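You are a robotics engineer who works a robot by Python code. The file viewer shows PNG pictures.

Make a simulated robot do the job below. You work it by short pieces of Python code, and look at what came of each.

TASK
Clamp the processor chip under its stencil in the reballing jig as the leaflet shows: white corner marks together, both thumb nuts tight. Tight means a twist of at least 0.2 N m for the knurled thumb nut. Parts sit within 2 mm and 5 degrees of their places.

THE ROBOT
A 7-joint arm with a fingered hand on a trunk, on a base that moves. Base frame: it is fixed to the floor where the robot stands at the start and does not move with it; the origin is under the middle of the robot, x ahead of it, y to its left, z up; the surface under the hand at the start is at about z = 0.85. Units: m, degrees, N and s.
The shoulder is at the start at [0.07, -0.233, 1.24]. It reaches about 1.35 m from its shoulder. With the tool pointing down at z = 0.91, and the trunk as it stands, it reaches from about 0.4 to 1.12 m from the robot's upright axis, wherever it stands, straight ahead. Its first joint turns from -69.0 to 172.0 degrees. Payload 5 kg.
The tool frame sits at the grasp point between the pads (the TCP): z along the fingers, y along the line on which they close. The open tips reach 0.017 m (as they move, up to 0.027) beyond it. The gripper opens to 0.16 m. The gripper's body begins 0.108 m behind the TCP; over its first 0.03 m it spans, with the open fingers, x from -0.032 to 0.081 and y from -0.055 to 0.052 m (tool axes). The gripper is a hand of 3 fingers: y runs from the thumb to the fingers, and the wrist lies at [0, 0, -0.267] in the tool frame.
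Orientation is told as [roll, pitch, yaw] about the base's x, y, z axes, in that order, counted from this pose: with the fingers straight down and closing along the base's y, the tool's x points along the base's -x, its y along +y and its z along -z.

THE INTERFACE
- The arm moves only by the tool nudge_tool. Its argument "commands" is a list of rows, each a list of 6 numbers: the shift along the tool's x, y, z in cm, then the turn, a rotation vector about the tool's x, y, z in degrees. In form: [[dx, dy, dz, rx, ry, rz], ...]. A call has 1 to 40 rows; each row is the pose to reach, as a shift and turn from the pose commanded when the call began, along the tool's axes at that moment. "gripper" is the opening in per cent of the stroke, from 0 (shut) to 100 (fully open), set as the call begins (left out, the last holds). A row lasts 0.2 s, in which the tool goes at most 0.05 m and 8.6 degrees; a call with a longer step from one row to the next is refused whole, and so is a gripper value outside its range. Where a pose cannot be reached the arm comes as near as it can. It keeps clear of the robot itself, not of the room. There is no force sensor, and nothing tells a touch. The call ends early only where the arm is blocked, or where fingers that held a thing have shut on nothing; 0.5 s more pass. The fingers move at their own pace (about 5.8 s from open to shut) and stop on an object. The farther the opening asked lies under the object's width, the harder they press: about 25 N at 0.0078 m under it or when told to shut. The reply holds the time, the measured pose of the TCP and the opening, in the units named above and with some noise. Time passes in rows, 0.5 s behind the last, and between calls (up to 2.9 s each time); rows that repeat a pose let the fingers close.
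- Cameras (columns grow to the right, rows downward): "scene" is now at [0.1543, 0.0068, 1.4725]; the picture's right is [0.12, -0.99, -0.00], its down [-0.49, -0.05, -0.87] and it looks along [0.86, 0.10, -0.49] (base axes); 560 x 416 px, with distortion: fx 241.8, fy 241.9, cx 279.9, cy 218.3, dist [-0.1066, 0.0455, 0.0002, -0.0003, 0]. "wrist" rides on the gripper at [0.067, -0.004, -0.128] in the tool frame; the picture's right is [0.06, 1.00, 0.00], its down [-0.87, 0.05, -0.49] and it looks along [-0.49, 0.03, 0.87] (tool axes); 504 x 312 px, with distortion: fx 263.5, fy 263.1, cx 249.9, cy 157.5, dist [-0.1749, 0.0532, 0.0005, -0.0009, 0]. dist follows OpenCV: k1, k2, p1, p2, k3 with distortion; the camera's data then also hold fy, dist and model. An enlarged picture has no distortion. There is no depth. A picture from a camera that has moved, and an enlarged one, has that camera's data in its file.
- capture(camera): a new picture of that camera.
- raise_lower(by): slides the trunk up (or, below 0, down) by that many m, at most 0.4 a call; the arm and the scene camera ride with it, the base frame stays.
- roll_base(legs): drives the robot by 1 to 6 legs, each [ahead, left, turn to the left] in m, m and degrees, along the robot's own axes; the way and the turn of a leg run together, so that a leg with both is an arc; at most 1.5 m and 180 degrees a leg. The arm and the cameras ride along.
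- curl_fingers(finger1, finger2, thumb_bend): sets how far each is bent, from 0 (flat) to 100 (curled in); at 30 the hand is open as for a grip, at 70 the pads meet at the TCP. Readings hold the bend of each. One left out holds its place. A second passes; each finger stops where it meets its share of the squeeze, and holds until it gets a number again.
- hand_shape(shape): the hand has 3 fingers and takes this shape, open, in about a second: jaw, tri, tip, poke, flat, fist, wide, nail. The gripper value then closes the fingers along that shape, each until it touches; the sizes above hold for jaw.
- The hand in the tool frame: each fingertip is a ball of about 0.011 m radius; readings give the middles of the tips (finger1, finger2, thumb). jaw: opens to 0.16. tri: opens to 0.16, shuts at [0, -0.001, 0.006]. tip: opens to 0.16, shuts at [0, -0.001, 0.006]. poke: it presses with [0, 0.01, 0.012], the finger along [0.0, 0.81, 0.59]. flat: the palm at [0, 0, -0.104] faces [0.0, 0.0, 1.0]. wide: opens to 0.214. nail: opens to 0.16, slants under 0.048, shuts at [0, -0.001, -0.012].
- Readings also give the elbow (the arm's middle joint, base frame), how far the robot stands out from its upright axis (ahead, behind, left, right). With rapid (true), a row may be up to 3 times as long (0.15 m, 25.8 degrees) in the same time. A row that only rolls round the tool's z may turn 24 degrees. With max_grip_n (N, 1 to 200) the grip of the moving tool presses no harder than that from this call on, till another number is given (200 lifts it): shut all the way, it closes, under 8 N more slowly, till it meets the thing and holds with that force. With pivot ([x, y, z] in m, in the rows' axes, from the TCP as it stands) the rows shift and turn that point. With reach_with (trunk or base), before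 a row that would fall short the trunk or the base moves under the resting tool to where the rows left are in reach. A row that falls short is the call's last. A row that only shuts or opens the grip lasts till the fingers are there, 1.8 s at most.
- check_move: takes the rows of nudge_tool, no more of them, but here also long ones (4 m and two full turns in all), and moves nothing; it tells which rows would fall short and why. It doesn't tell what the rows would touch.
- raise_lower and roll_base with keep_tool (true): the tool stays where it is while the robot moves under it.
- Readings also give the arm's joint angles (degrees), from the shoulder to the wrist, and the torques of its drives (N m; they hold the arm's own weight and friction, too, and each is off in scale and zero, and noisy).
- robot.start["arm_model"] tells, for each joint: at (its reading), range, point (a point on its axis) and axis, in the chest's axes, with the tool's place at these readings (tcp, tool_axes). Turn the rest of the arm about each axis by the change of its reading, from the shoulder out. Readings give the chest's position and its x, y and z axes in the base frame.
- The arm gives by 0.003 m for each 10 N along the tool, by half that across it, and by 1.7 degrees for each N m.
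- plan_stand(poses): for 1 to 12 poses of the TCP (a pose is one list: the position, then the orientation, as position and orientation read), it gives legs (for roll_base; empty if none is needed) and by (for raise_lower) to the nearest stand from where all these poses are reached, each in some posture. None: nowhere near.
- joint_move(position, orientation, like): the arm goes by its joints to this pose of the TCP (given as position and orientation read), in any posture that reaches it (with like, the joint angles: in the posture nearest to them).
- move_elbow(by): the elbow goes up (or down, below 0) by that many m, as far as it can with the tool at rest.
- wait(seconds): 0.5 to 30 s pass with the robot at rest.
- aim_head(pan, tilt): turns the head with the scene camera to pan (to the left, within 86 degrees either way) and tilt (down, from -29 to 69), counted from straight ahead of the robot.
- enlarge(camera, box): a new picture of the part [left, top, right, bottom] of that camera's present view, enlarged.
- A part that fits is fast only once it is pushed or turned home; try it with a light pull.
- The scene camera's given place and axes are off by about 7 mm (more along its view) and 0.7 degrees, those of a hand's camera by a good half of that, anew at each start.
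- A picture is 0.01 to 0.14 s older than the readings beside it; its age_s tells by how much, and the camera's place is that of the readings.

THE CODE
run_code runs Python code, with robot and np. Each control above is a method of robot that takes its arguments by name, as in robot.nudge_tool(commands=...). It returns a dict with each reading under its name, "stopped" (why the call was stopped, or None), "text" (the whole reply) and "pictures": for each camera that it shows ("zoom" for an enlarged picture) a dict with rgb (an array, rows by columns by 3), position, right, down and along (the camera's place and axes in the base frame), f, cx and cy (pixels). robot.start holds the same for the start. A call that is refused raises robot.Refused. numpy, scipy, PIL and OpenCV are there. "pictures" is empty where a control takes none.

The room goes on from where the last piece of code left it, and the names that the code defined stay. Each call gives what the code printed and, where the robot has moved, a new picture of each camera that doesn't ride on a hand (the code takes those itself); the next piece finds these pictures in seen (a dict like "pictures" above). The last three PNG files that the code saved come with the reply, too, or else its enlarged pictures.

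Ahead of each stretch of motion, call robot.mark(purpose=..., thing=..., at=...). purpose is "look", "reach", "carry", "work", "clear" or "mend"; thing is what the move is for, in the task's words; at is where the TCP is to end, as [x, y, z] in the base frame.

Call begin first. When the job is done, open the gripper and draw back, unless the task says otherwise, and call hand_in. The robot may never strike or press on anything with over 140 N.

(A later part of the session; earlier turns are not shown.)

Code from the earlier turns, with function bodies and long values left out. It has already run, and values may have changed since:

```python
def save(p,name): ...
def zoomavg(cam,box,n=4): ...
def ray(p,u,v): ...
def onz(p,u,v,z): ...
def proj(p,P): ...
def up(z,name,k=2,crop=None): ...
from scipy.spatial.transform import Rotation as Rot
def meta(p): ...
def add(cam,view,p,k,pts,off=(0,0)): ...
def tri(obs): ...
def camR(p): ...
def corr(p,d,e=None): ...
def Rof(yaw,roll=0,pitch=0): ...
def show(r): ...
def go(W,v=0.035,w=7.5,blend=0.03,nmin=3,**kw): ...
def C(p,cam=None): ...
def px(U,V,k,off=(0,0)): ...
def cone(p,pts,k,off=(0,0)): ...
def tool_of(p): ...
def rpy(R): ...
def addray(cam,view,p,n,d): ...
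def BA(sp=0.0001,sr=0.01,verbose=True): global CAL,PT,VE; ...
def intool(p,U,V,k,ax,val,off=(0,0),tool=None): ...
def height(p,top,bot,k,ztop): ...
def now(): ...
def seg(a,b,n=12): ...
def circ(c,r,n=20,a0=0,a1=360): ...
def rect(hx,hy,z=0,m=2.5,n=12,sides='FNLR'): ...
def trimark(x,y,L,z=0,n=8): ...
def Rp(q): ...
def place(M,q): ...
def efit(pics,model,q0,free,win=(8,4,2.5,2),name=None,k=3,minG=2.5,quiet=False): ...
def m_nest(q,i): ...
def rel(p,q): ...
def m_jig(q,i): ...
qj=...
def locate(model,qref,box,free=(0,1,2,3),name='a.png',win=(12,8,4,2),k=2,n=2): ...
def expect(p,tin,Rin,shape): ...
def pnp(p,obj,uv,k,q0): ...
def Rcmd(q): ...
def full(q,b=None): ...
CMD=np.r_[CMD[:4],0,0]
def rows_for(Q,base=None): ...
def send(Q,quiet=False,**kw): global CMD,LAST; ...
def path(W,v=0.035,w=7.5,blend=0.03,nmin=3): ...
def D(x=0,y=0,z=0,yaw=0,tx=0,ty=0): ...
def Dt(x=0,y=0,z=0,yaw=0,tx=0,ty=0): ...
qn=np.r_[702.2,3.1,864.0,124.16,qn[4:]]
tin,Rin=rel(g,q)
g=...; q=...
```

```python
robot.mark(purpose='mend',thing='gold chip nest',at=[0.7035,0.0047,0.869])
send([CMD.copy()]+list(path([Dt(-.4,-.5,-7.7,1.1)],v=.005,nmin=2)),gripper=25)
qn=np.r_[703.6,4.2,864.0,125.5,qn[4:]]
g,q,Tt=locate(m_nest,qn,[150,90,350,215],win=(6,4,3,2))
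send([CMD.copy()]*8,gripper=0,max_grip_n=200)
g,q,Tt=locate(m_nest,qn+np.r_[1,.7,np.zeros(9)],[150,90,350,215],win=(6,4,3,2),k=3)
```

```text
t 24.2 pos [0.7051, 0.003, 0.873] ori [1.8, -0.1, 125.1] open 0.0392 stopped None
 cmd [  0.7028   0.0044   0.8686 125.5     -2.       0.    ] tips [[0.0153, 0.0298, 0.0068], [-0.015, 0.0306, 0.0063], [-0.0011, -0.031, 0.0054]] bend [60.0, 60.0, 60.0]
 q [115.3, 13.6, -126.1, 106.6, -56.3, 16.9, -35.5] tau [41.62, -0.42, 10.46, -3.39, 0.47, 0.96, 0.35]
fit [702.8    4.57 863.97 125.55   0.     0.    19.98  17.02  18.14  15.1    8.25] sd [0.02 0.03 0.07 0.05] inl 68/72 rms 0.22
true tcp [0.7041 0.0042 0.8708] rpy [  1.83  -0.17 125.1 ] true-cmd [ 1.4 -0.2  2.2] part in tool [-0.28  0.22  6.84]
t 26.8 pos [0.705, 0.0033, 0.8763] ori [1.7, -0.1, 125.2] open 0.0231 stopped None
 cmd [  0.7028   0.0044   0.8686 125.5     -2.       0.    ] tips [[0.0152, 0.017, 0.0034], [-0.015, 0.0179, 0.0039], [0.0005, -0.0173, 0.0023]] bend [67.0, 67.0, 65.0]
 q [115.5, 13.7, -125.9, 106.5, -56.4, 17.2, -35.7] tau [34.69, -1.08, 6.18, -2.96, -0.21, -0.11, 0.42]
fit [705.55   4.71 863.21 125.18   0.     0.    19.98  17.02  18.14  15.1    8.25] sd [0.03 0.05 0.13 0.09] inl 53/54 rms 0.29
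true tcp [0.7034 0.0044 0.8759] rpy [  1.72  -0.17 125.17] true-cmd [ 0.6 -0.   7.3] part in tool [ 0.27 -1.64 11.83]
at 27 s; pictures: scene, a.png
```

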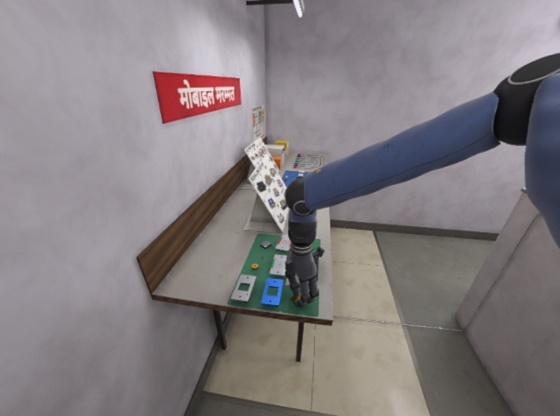

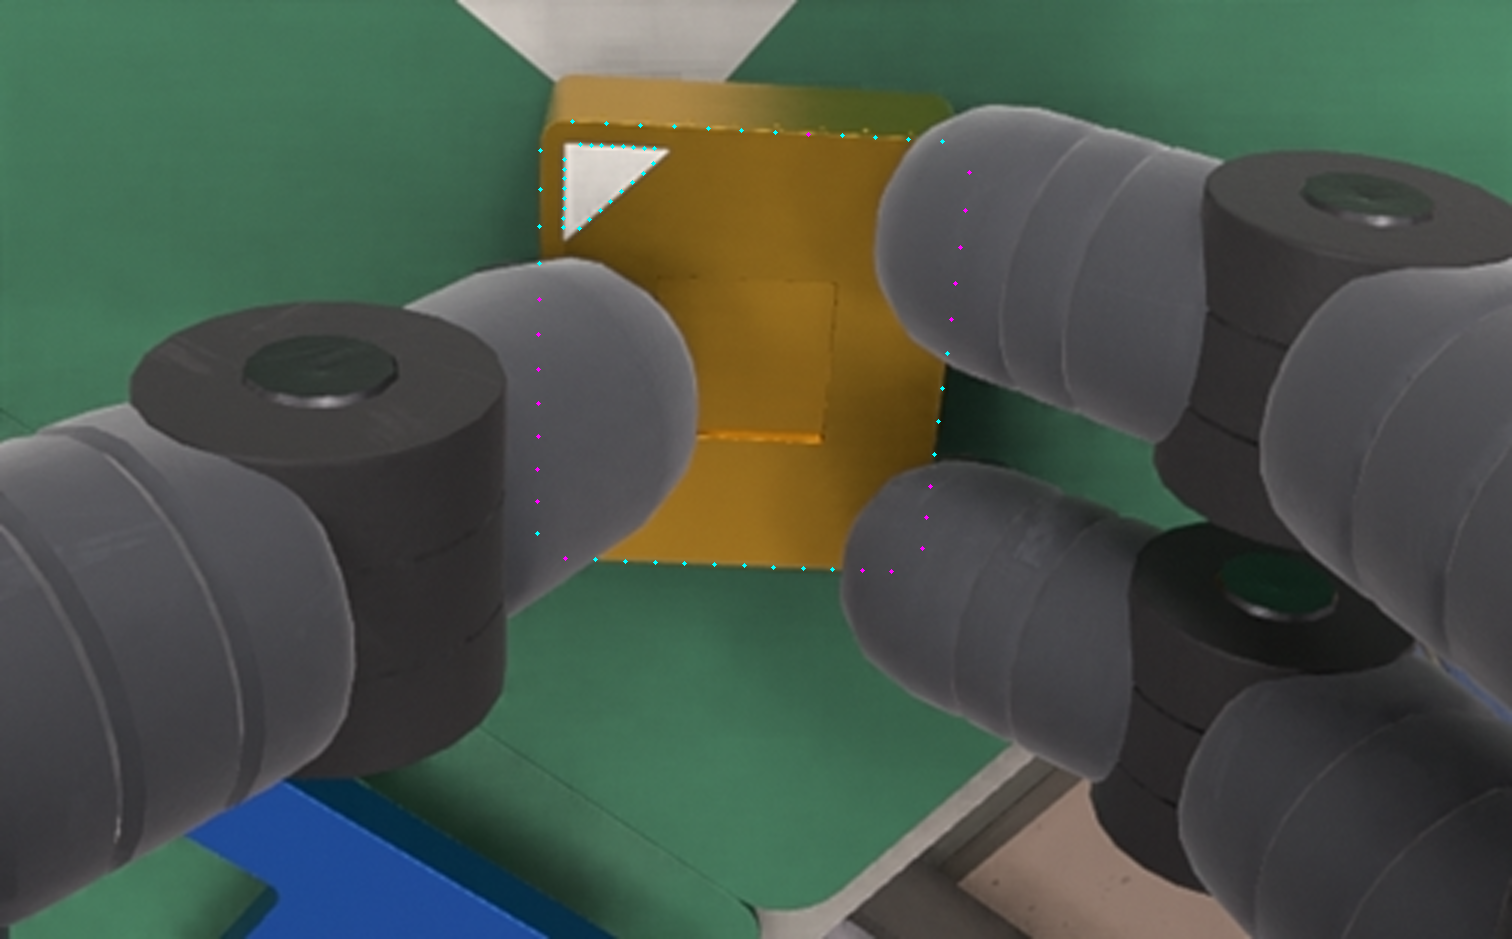

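```python
tin,Rin=rel(g,q); q_before=q.copy()
robot.mark(purpose='carry',thing='gold chip nest',at=[0.8654,-0.0296,0.888])
r=send([D(z=3),D(z=6),D(z=8),D(z=10),D(z=12)])
g=zoomavg('wrist',[150,90,350,215],1)
q=efit([g],m_nest,expect(g,tin,Rin,qn[6:]),range(6),win=(6,4,3,2),name='a.png',k=3); print(rel(g,q)[0])
g3=zoomavg('scene',[286,285,320,314],1); up(g3,'b.png',2)
```

```text
t 28.2 pos [0.7038, 0.0033, 0.8824] ori [2.1, -0.2, 125.2] open 0.0231 stopped None
 cmd [  0.7028   0.0044   0.8806 125.5     -2.       0.    ] tips [[0.0152, 0.017, 0.0034], [-0.0156, 0.0175, 0.0039], [0.0003, -0.0177, 0.0026]] bend [67.0, 67.0, 65.0]
 q [115.9, 13.7, -125.6, 106.7, -56.8, 17.8, -35.6] tau [45.02, 1.58, 11.57, -7.45, -0.08, 0.06, 0.38]
fit [705.05   5.59 869.92 124.63  -0.55   0.77  19.98  17.02  18.14  15.1    8.25] sd [0.13 0.14 0.44 0.21 0.5  0.37] inl 49/53 rms 0.23
[ 0.61811585 -1.72286926 11.14892626]
at 28 s; pictures: scene, a.png, b.png
```

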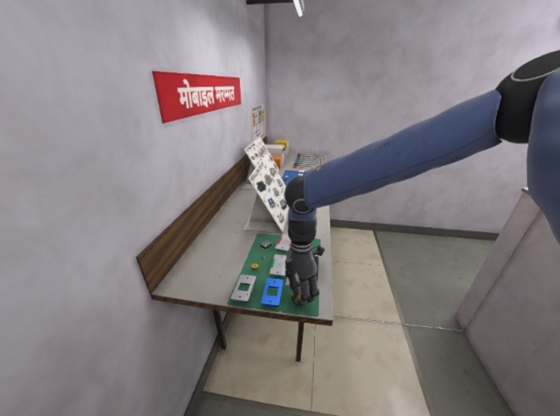

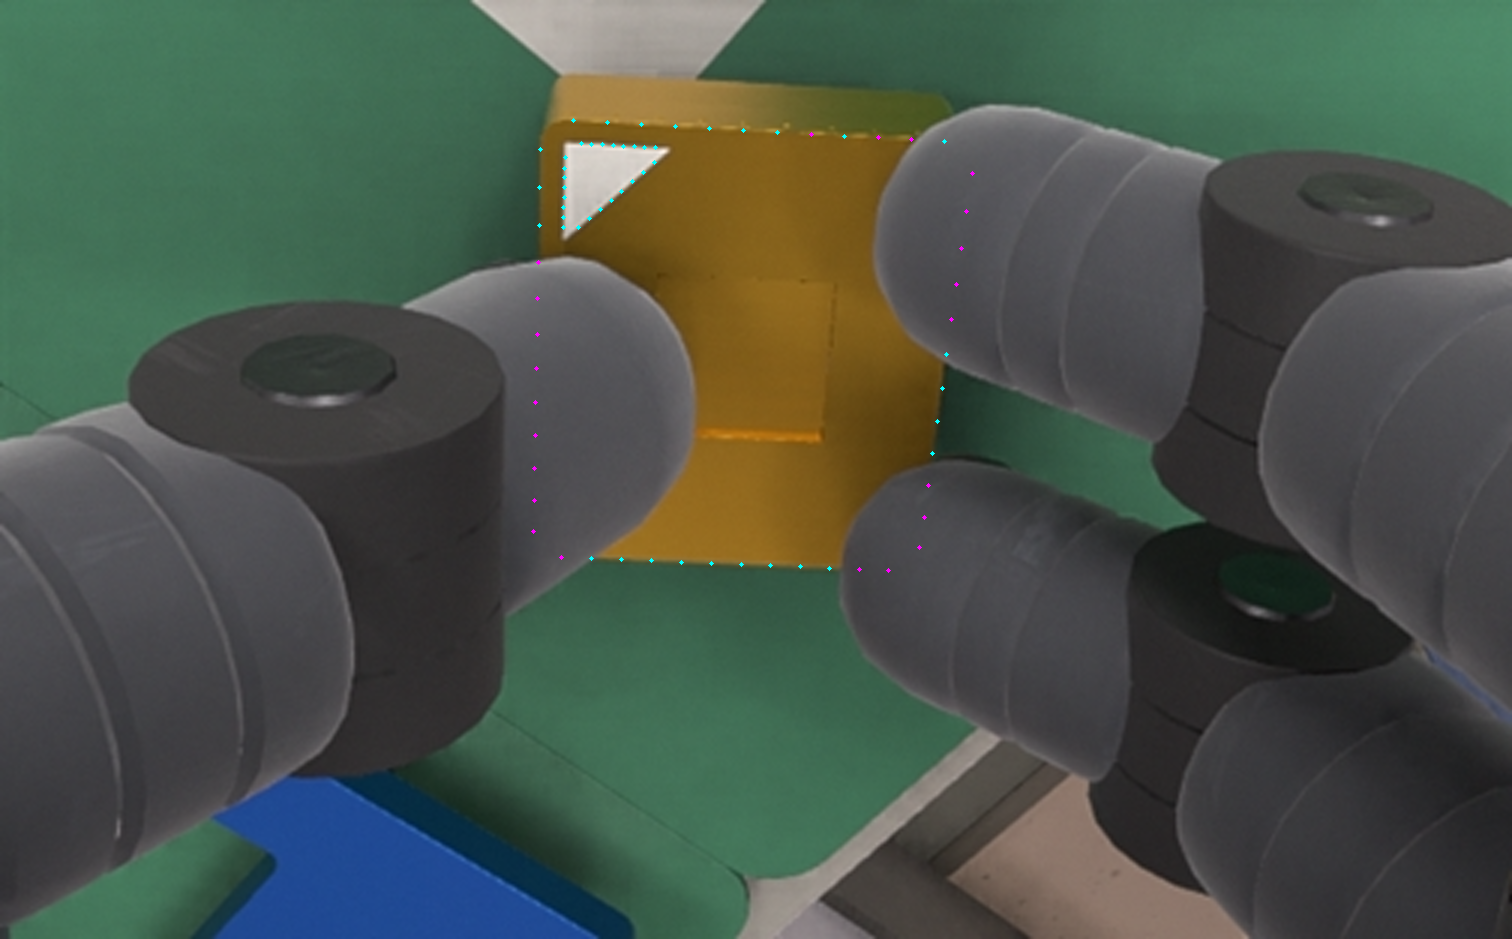

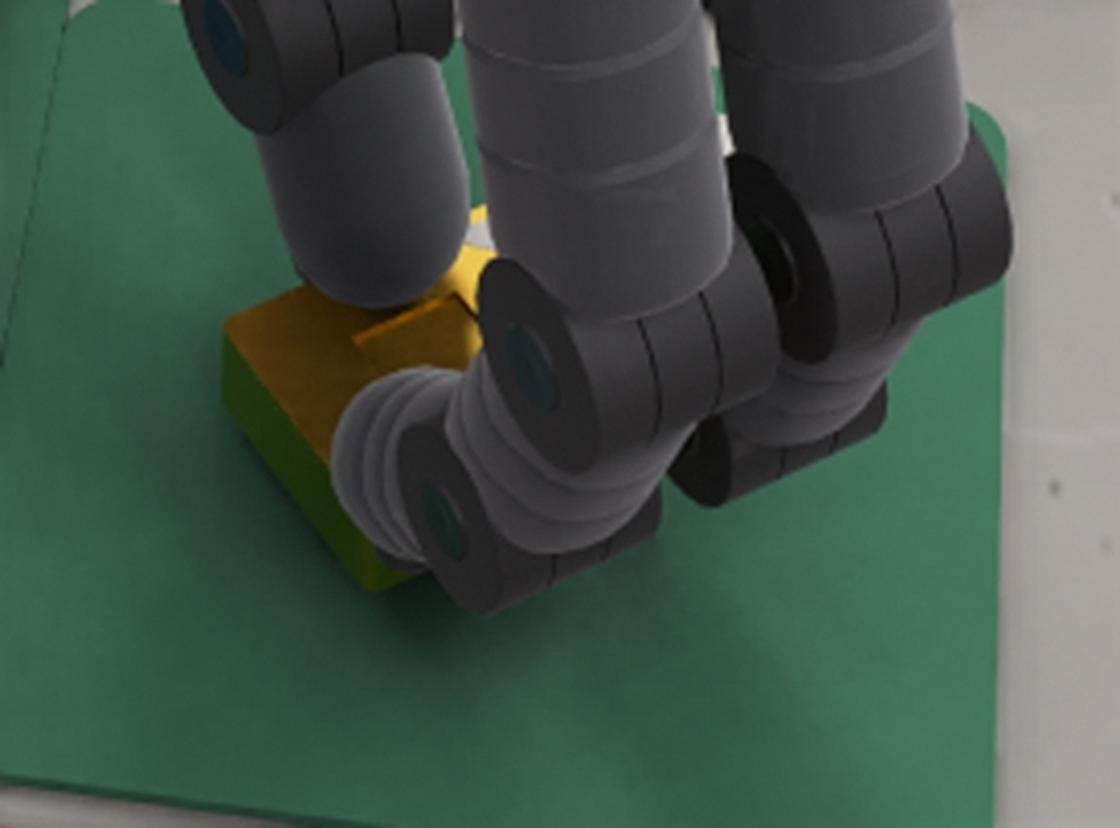

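```python
r=go([[.712,.002,.932,112],[.8657,-.0283,.932,-2.6],[.8657,-.0283,.8975,-2.6]],w=8.3,blend=.025)
def m_jig2(q,i): return np.vstack([rect(q[6],q[7],m=6,n=20,sides='FN'),seg((-56,33,0),(-35,33,0)),seg((-56,-33,0),(-25,-33,0)),seg((56,-33,0),(42,-33,0),6),trimark(-q[10],-q[11],q[12]),seg((-q[8],-15,0),(-q[8],15,0))])
def jigview(name='b.png',model=m_jig2,qref=None,box=(90,25,410,240)):
    qref=qj if qref is None else qref
    gj=zoomavg('wrist',list(box),3); q=efit([gj],model,qref,range(4),win=(8,5,3,2),name=name,k=3); return gj,q
def between(qa,qb):
    """pose of a in the frame of b"""
    t=Rp(qb).T@(qa[:3]-qb[:3]); e=Rot.from_matrix(Rp(qb).T@Rp(qa)).as_euler('xyz',degrees=True); return np.r_[t,e[2],e[0],e[1]]
g=zoomavg('wrist',[180,100,320,195],3)
q=efit([g],m_nest,expect(g,tin,Rin,qn[6:]),range(4),win=(6,4,3,2),name='a.png',k=2); print(rel(g,q)[0])
gj,qjj=jigview(); print(between(q,qjj).round(2))
```

```text
t 29.4 pos [0.7243, -0.0016, 0.9336] ori [2.1, -0.2, 104.0] open 0.0057 stopped stopped in row 5: the held thing left the tool; the commanded pose is now the measured one
 cmd [ 0.8657 -0.0283  0.8975 -2.6    -2.      0.    ] tips [[0.015, 0.0111, 0.0053], [-0.0151, 0.0104, 0.006], [-0.0006, -0.0131, 0.0036]] bend [70.0, 70.0, 68.0]
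 q [117.8, 15.8, -122.2, 104.6, -60.9, 21.8, -17.8] tau [44.95, -0.66, 12.21, -7.72, 0.15, -0.11, 0.38]
fit [725.43  -0.68 919.49 104.57   0.35  -0.16  19.98  17.02  18.14  15.1    8.25] sd [0.1  0.19 0.35 0.67] inl 10/14 rms 0.42
[ 0.29909527 -0.75462147 13.40880434]
fit [868.12 -28.8  867.79  -3.43   0.     0.    62.01  33.01  20.51  17.55  29.08  25.66   8.7 ] sd [0.11 0.15 0.3  0.14] inl 36/36 rms 0.19
[-144.12   19.54   51.7   107.99    0.35   -0.16]
at 29 s; pictures: scene, a.png, b.png
```

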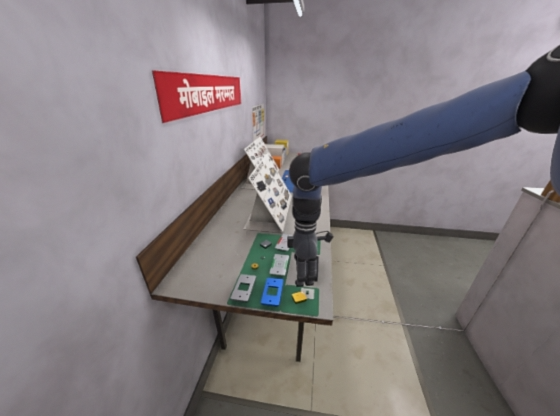

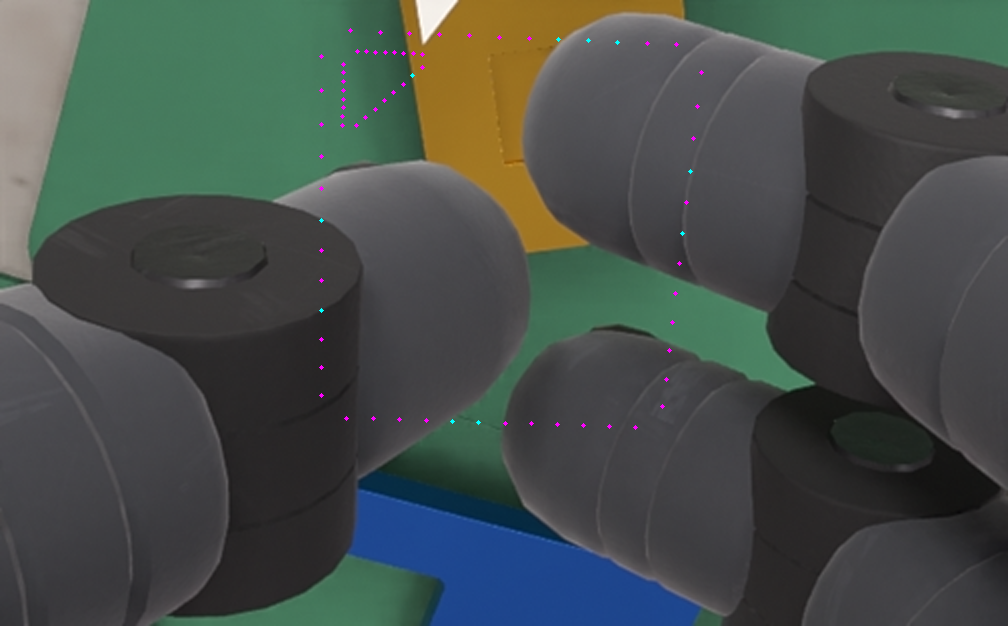

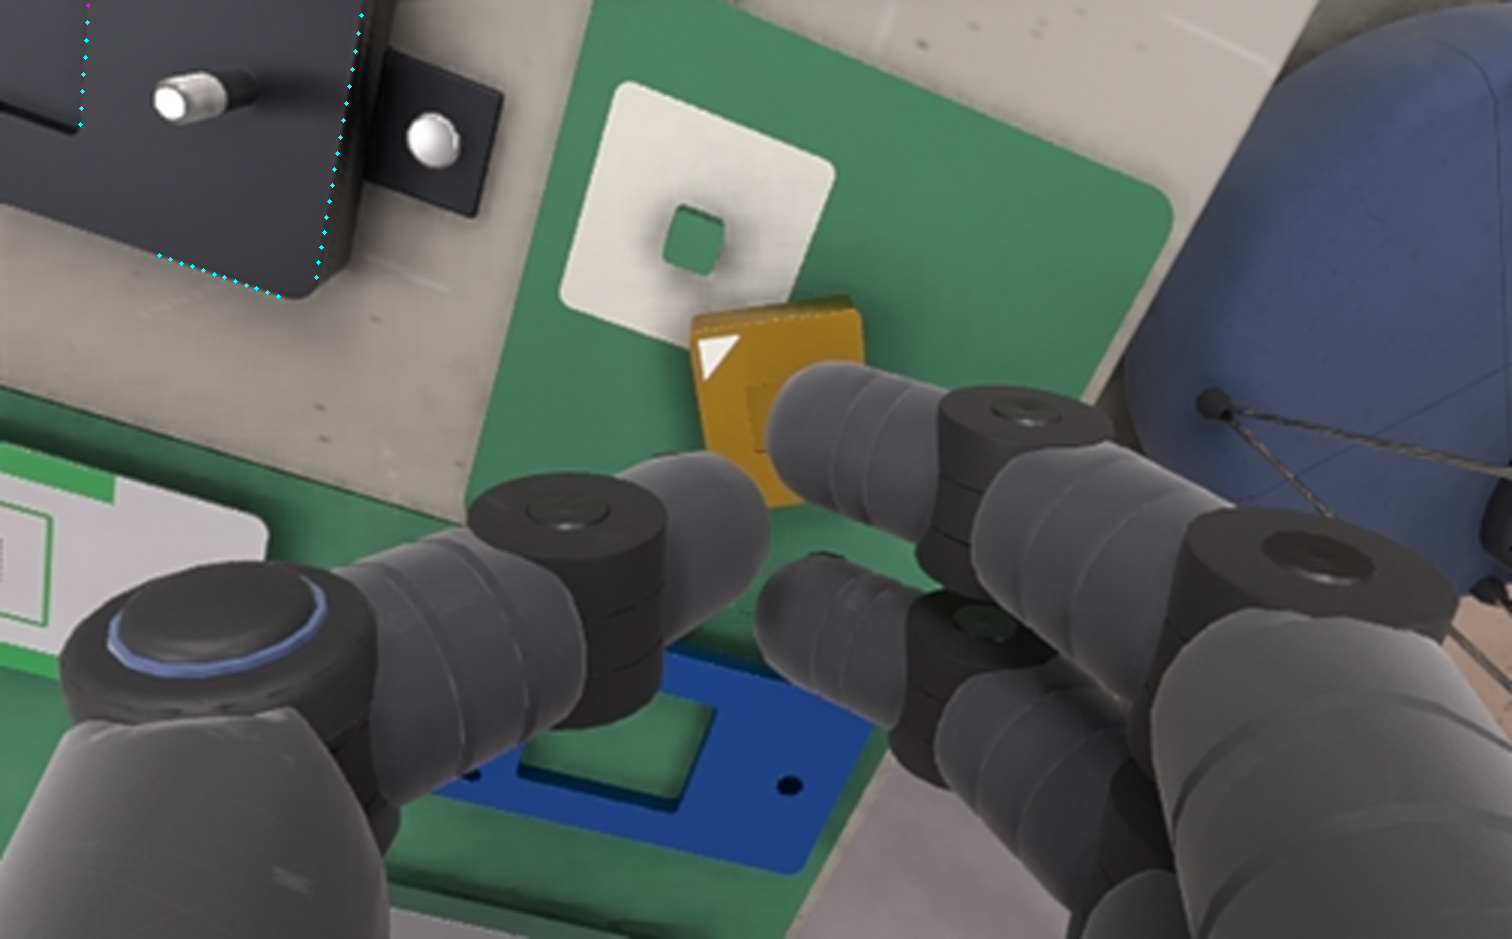

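```python
def resync():
    global CMD
    p=robot.capture(camera='wrist')['pictures']['wrist']; T,R=tool_of(p); a=rpy(R)
    CMD=np.r_[T,a[2],-a[0],a[1]]; print(CMD)
resync()
g3=zoomavg('scene',[286,283,320,312],3)
qs=efit([g3],m_nest,np.r_[707,3.5,864,118,0,0,qn[6:]],[0,1,3],win=(20,12,8,4,2),name='a.png',k=2)
robot.mark(purpose='mend',thing='gold chip nest',at=[0.707,0.0035,0.87])
r=robot.hand_shape(shape='nail'); print(r['text'])
m,a,p=now(); up(p,'b.png',3)
g4=zoomavg('scene',[265,235,350,305],2); up(g4,'c.png',2)
```

```text
[  0.72512016  -0.0005301    0.93291849 103.92918623  -2.07292444  -0.33171929]
fit [713.29   3.52 864.   115.1    0.     0.    19.98  17.02  18.14  15.1    8.25] sd [0.01 0.01 0.05] inl 72/72 rms 0.21
time: 30.3
position: [0.7239, -0.0022, 0.9336]
orientation: [2.1, -0.3, 104.0]
opening: 0.1593
shape: nail
bend: [31.0, 33.0, 32.0]
fingertips: [[0.0145, 0.0879, 0.0069], [-0.0152, 0.0832, 0.0088], [-0.0003, -0.0877, 0.006]]
joint angles: [117.8, 15.9, -122.2, 104.6, -60.9, 21.9, -17.8]
joint torques: [44.45, 0.87, 11.78, -8.11, 0.09, -0.09, 0.34]
elbow: [0.5636, -0.3578, 1.4783]
trunk travel left (down, up): [-0.629, 0.311]
robot x, y, heading: [-0.0012, 0.0033, 0.1]
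stands out: [0.826, 0.28, 0.28, 0.447]
chest position: [0.0061, -0.0028, 1.2387]
chest axes: [[1.0, 0.0, -0.0049], [0.0, 1.0, 0.0023], [0.0049, -0.0023, 1.0]]
head pan, tilt: [6.6, 29.4]
at 30 s; pictures: scene, a.png, b.png, c.png
```

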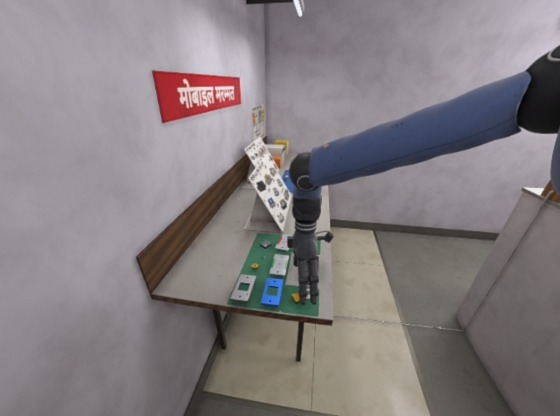

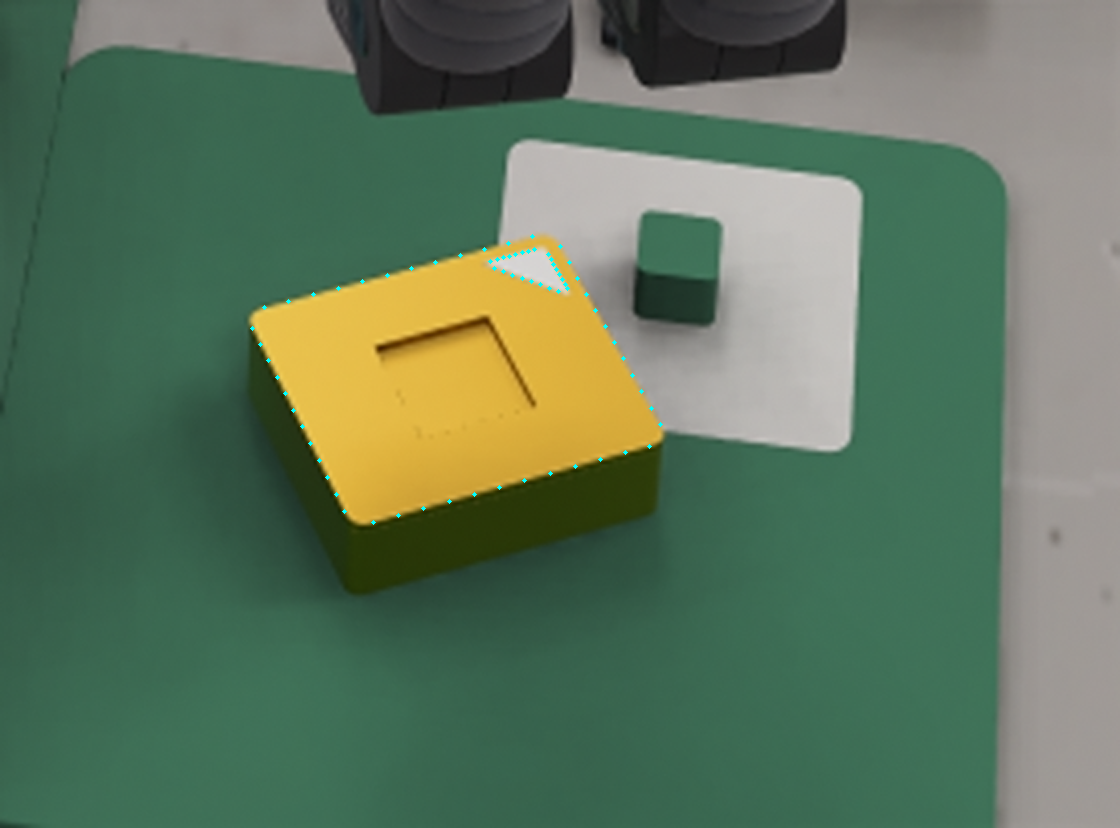

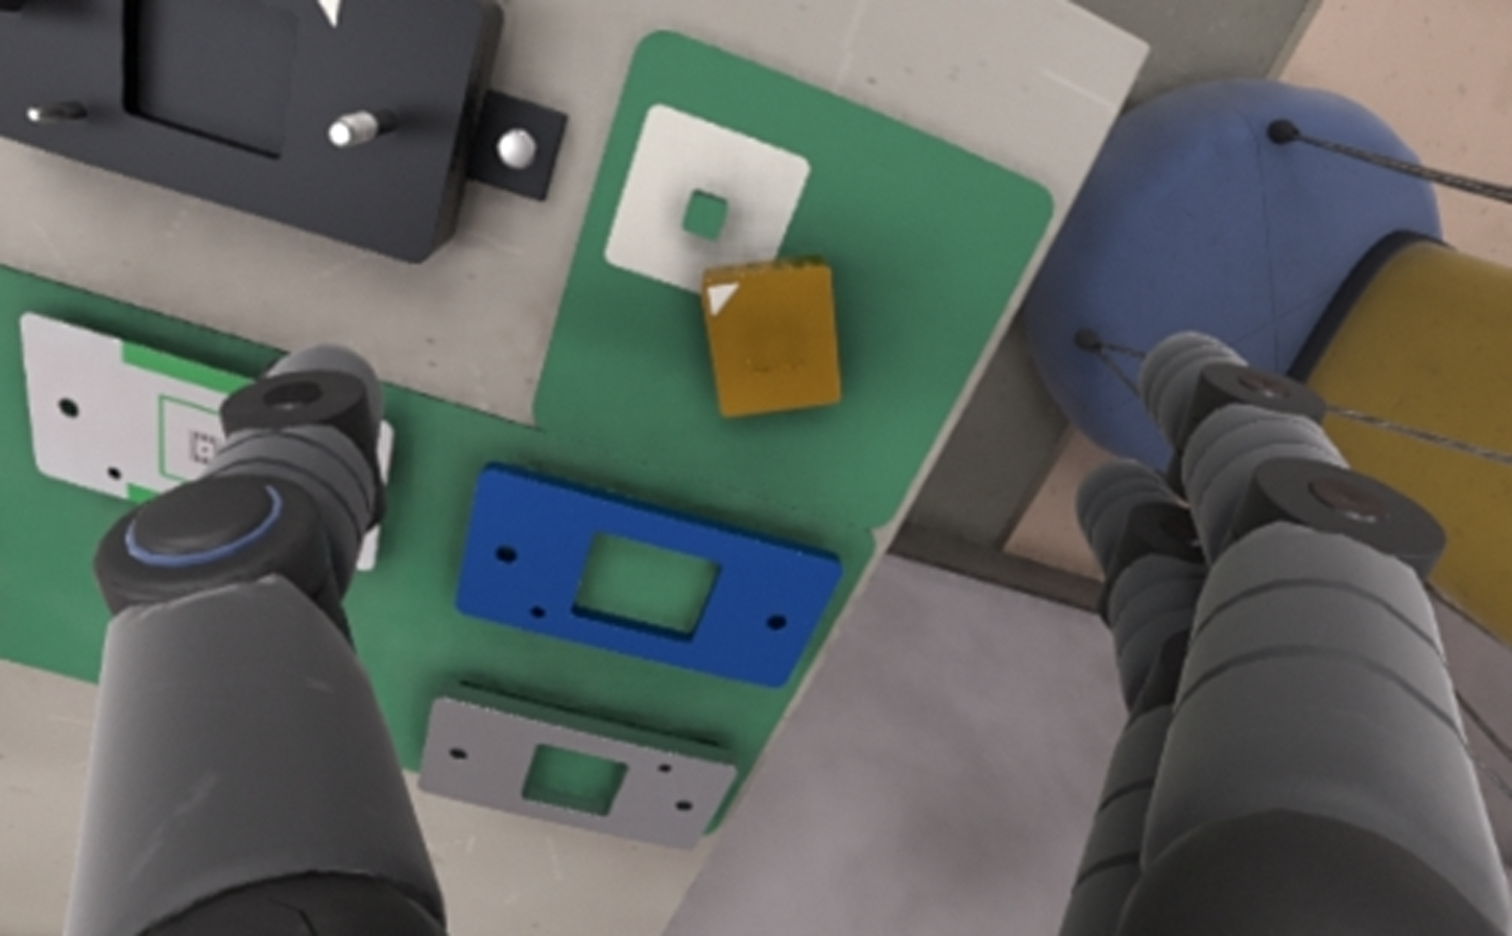

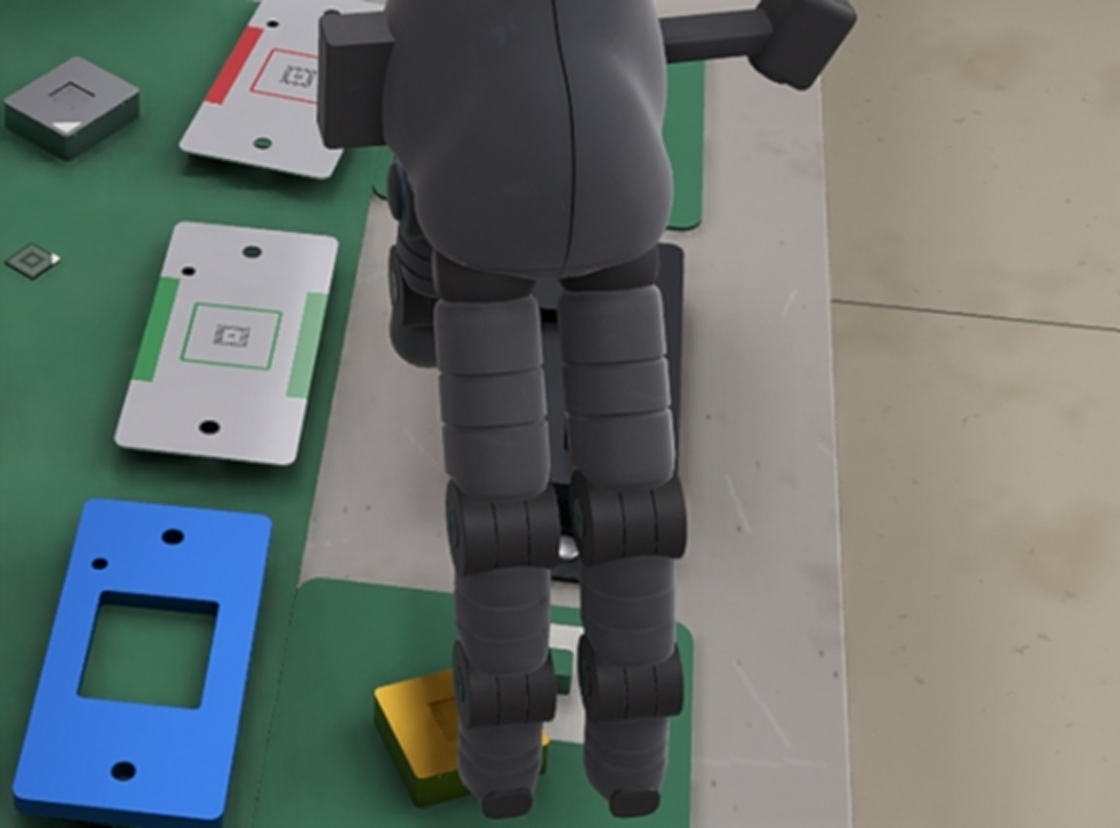

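```python
qn=qs.copy()
ux=[zoomavg('wrist',b,3) for b in ([0,0,200,100],[140,145,290,290])]
Q=list(path([[.7133,.0035,.905,115.1,0,0]],v=.004,w=3,nmin=18))
r=send(Q+[Q[-1]],gripper=27)
m,a,p=now(); up(p,'a.png',3); vn=p
g4=zoomavg('scene',[280,262,330,308],3); up(g4,'b.png',2)
```

```text
t 34.5 pos [0.7097, 0.002, 0.9058] ori [0.1, 0.0, 115.2] open 0.0419 stopped None
 cmd [  0.7133   0.0035   0.905  115.1      0.       0.    ] tips [[0.0149, 0.0321, -0.0127], [-0.0152, 0.0323, -0.0116], [0.0002, -0.0332, -0.014]] bend [64.0, 64.0, 50.0]
 q [116.8, 15.5, -123.3, 107.4, -58.6, 17.1, -26.0] tau [44.15, 0.62, 12.04, -7.26, 0.16, 0.07, 0.34]
at 35 s; pictures: scene, a.png, b.png
```

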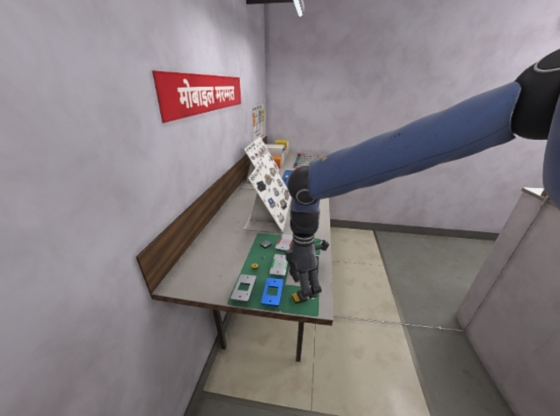

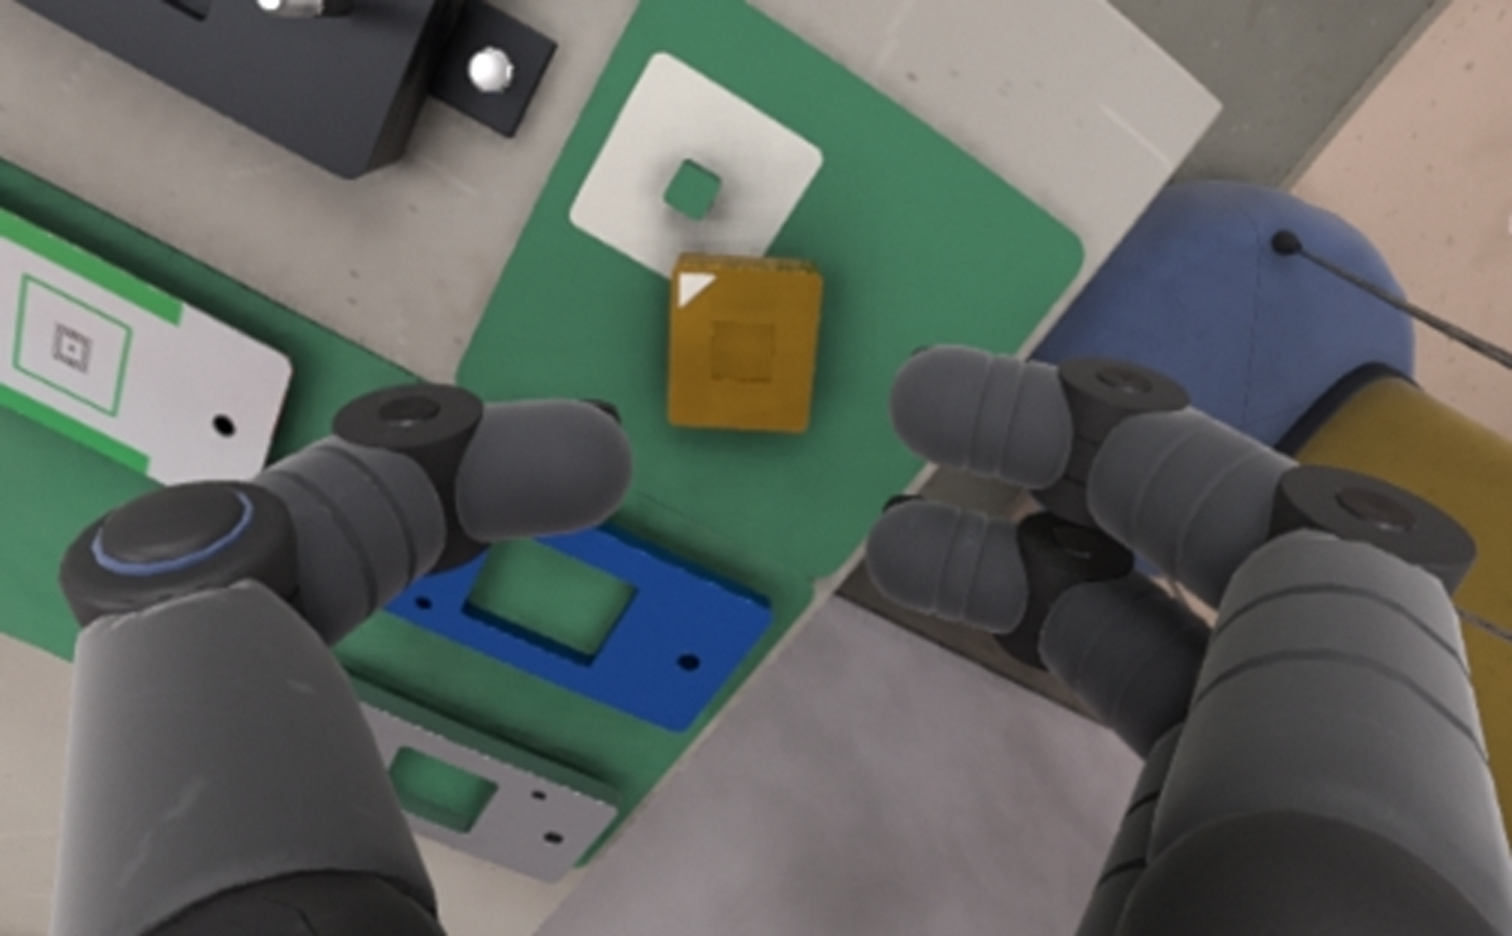

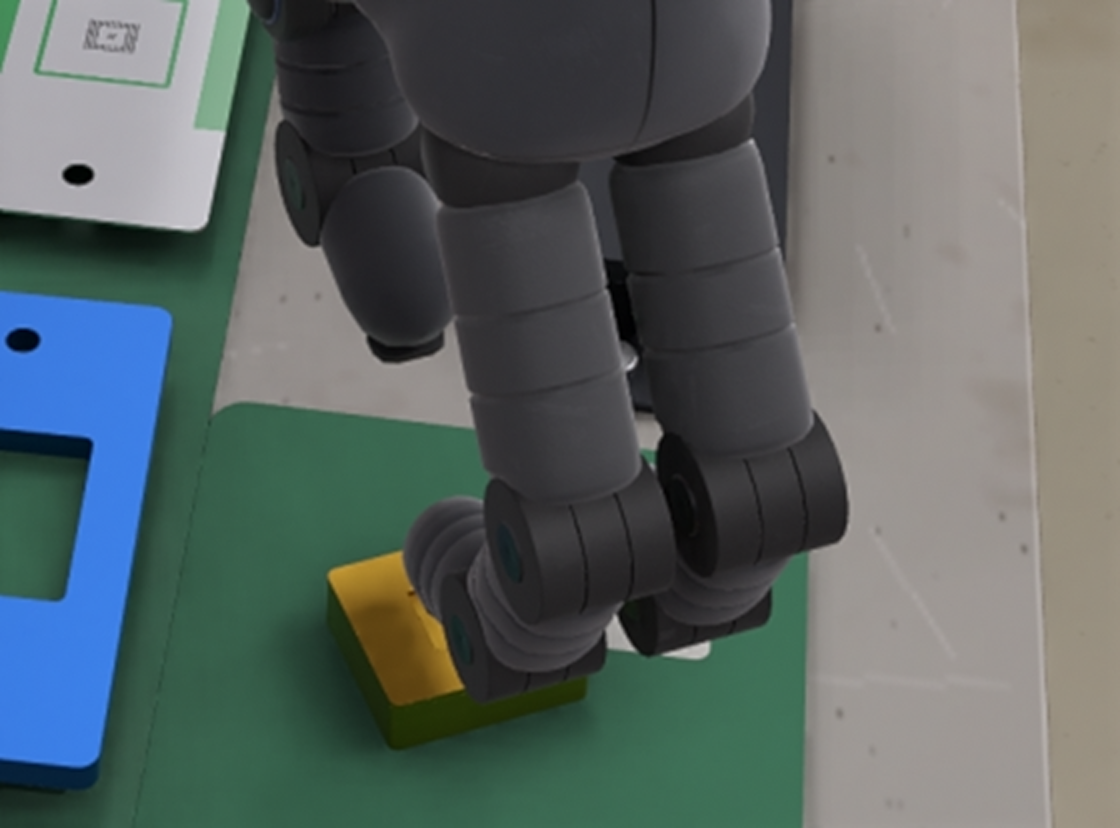

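```python
g,q,Tt=locate(m_nest,qn,[200,75,300,150],name=None)
n1=zoomavg('wrist',[140,115,225,190],4); up(n1,'a.png',2)
n2=zoomavg('wrist',[280,105,400,215],4); up(n2,'b.png',3)
n3=zoomavg('scene',[287,269,303,284],6); up(n3,'c.png',2)
print('hubs',intool(vn,1124,378,3,0,.0275),intool(vn,409,410,3,0,.014))
```

```text
fit [712.56   2.83 863.32 115.04   0.     0.    19.98  17.02  18.14  15.1    8.25] sd [0.01 0.01 0.03 0.02] inl 68/72 rms 0.12
true tcp [0.7103 0.004  0.9053] rpy [  0.12  -0.05 115.07] true-cmd [-3.   0.5  0.3] part in tool [ 1.69 -2.57 41.34]
hubs [ 0.0275      0.05483672 -0.02490449] [ 0.014      -0.05537909 -0.02307616]
at 35 s; pictures: a.png, b.png, c.png
```

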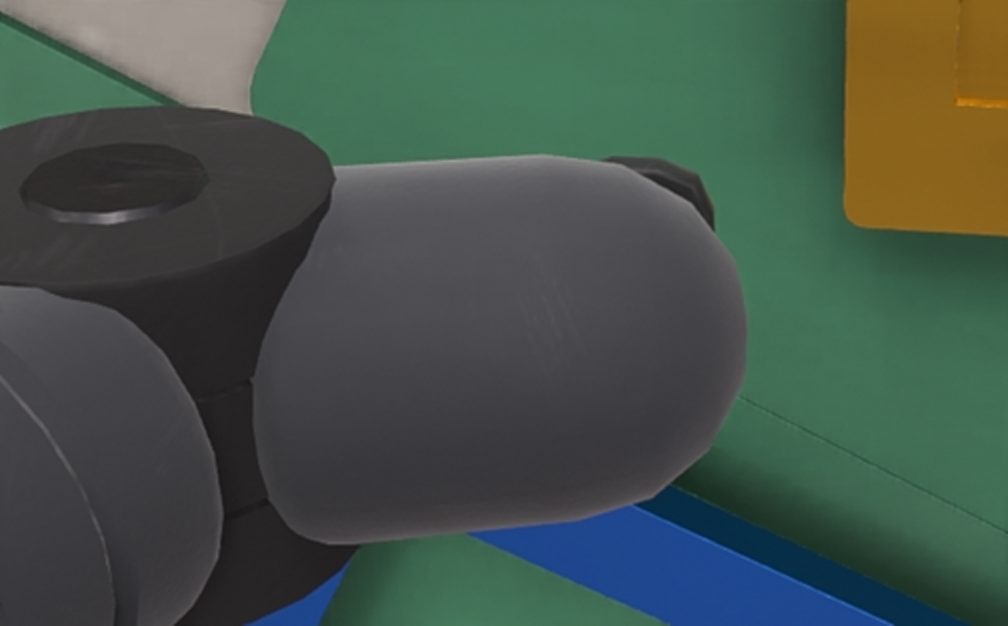

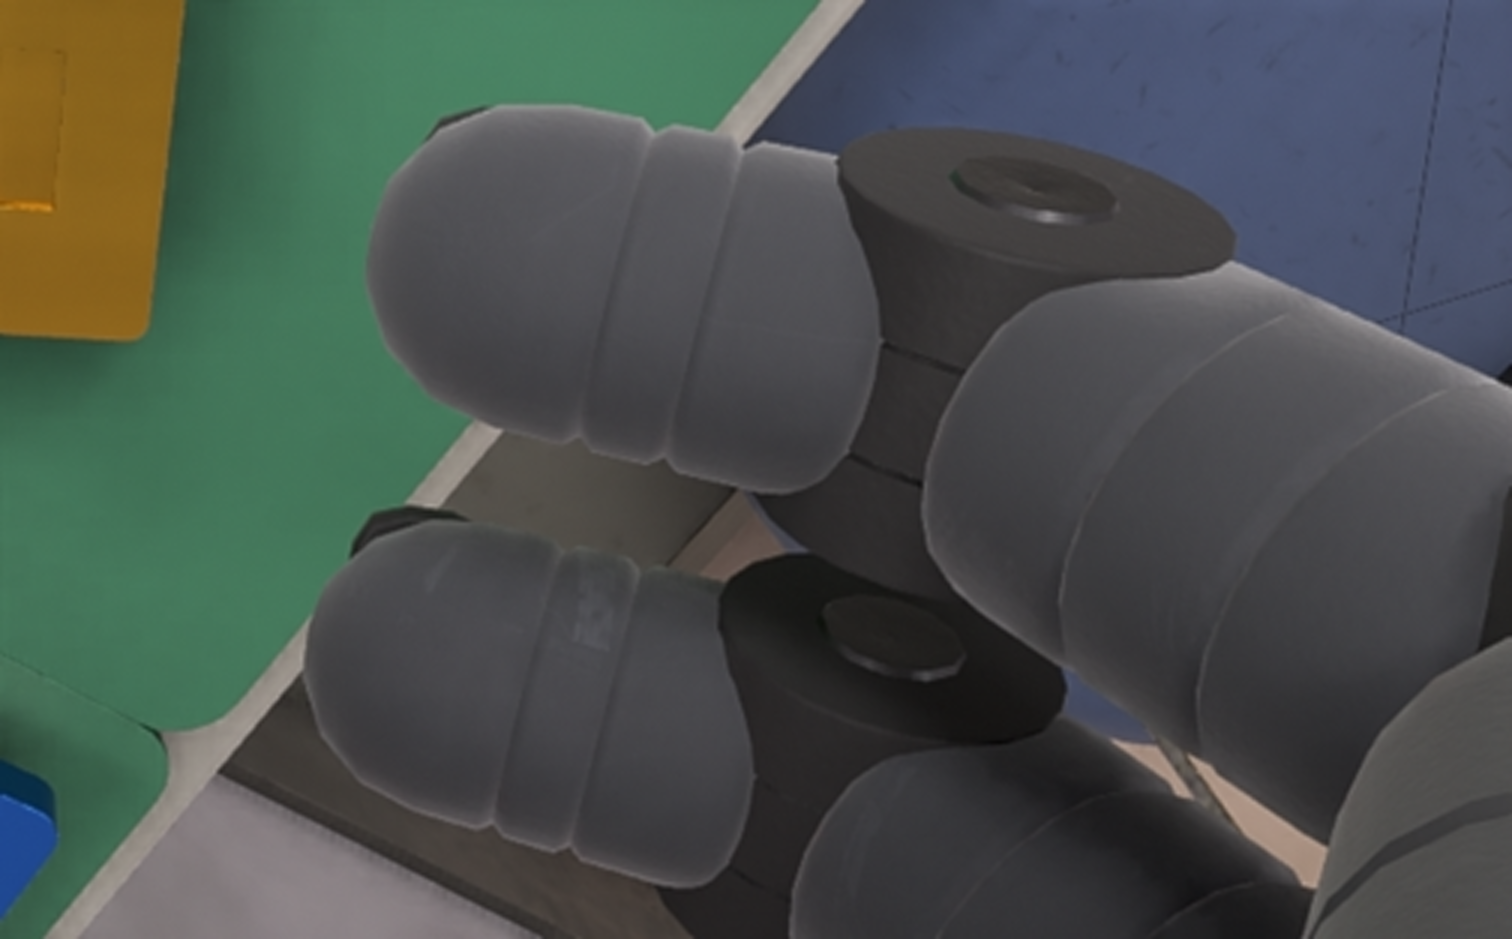

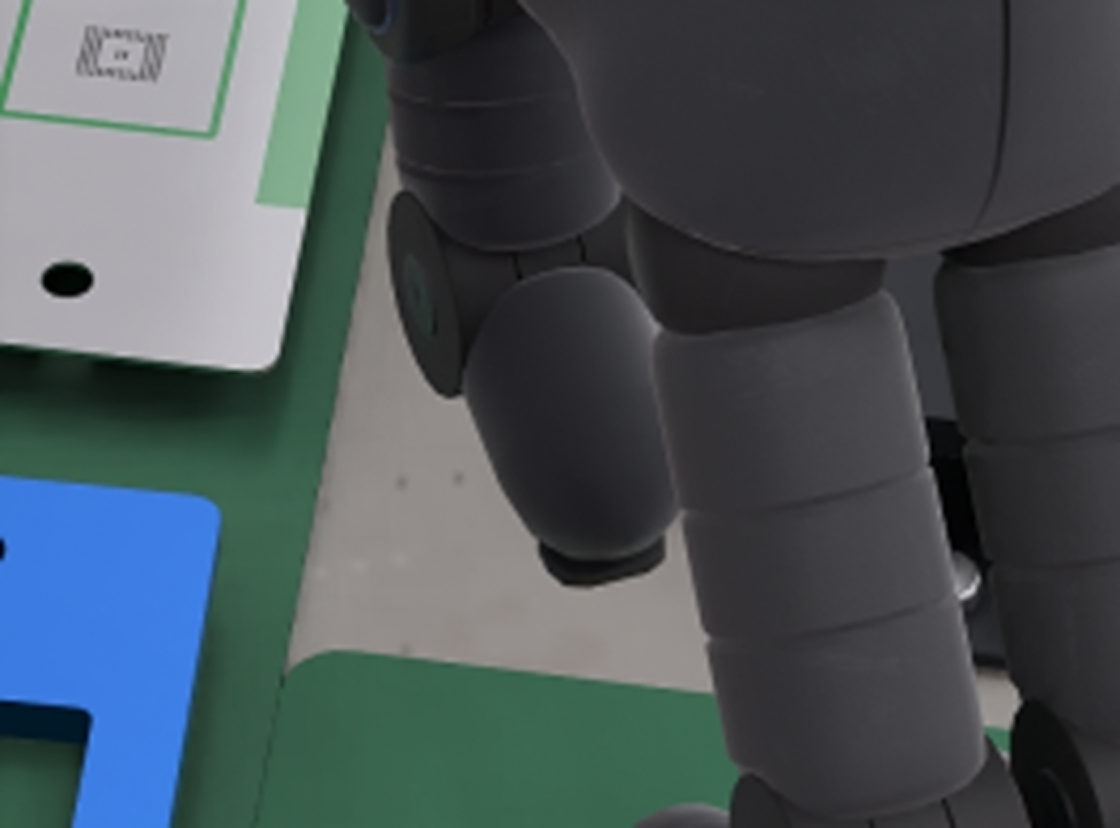

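```python
T,R=tool_of(n1)
for z in (-.003,-.002,-.001,0,.001):
    print(z,'wrist thumb front',intool(n1,714,222,2,2,z)[:2].round(4),'side',intool(n1,630,157,2,2,z)[:2].round(4),'scene',intool(n3,592,586,2,2,z,tool=(Tt,R))[:2].round(4),intool(n3,655,571,2,2,z,tool=(Tt,R))[:2].round(4),'f2 front',intool(n2,350,555,3,2,z)[:2].round(4),'side',intool(n2,420,506,3,2,z)[:2].round(4),'f1',intool(n2,427,137,3,2,z)[:2].round(4))
def ball(p,pts,k,x):
    T,R=tool_of(p); o,d,s=cone(C(p),pts,k); o=R.T@(o-T); d=R.T@d; L=(x-o[0])/d[0]; return ((o+L*d)*1000).round(1),round(L*s*1000,1)
print(ball(n1,[(555,155),(640,172),(700,213),(738,275),(747,345),(720,435),(650,498),(570,520)],2,0))
print(ball(n2,[(560,104),(480,108),(410,150),(367,250),(385,340),(440,402),(520,432)],3,.015))
print(ball(n2,[(460,520),(385,535),(330,582),(304,660),(325,740),(365,788),(440,820)],3,-.015))
```

```text
-0.003 wrist thumb front [ 0.0035 -0.0245] side [ 0.0079 -0.0301] scene [-0.0031 -0.0236] [ 0.0045 -0.0235] f2 front [-0.0126  0.0261] side [-0.0081  0.0305] f1 [0.0199 0.0264]
-0.002 wrist thumb front [ 0.003  -0.0247] side [ 0.0075 -0.0303] scene [-0.0027 -0.0245] [ 0.005  -0.0244] f2 front [-0.0132  0.0264] side [-0.0087  0.0308] f1 [0.0195 0.0266]
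-0.001 wrist thumb front [ 0.0025 -0.0248] side [ 0.007  -0.0304] scene [-0.0023 -0.0255] [ 0.0054 -0.0254] f2 front [-0.0138  0.0266] side [-0.0093  0.0311] f1 [0.0192 0.0269]
0 wrist thumb front [ 0.002 -0.025] side [ 0.0065 -0.0306] scene [-0.0019 -0.0264] [ 0.0059 -0.0263] f2 front [-0.0145  0.0268] side [-0.0099  0.0314] f1 [0.0188 0.0271]
0.001 wrist thumb front [ 0.0015 -0.0252] side [ 0.0061 -0.0308] scene [-0.0014 -0.0273] [ 0.0063 -0.0272] f2 front [-0.0151  0.0271] side [-0.0105  0.0316] f1 [0.0184 0.0274]
(array([  0. , -32.6, -13.8]), np.float64(11.7))
(array([ 15. ,  32.3, -11.7]), np.float64(10.4))
(array([-15. ,  32.3, -13.3]), np.float64(10.4))
at 35 s; pictures: none, as the robot has not moved
```

```python
go([Dt(1.7,-3.0,-47.7)],v=.018)
g,q,Tt=locate(m_nest,qn,[150,100,350,225],win=(6,4,3,2)); t=rel(g,q)[0]
print('correction',t[0],t[1]-.5,-6-t[2])
```

```text
t 35.6 pos [0.7145, 0.0015, 0.8577] ori [0.2, 0.0, 115.1] open 0.0419 stopped None
 cmd [  0.7167   0.0032   0.8573 115.1      0.       0.    ] tips [[0.0149, 0.0321, -0.0127], [-0.0152, 0.0323, -0.0116], [0.0002, -0.0332, -0.014]] bend [64.0, 64.0, 50.0]
 q [113.4, 14.6, -125.2, 106.1, -56.7, 14.0, -26.5] tau [46.68, 1.0, 11.98, -5.93, 0.1, -0.11, 0.49]
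fit [713.13   3.07 864.14 115.07   0.     0.    19.98  17.02  18.14  15.1    8.25] sd [0.01 0.02 0.04 0.03] inl 33/36 rms 0.10
true tcp [0.715  0.0011 0.8571] rpy [  0.21  -0.04 115.05] true-cmd [-1.7 -2.1 -0.2] part in tool [-2.89  0.56 -6.87]
correction -2.888489778838305 0.05707104774670535 0.8661629110108606
at 36 s; pictures: scene, a.png
```

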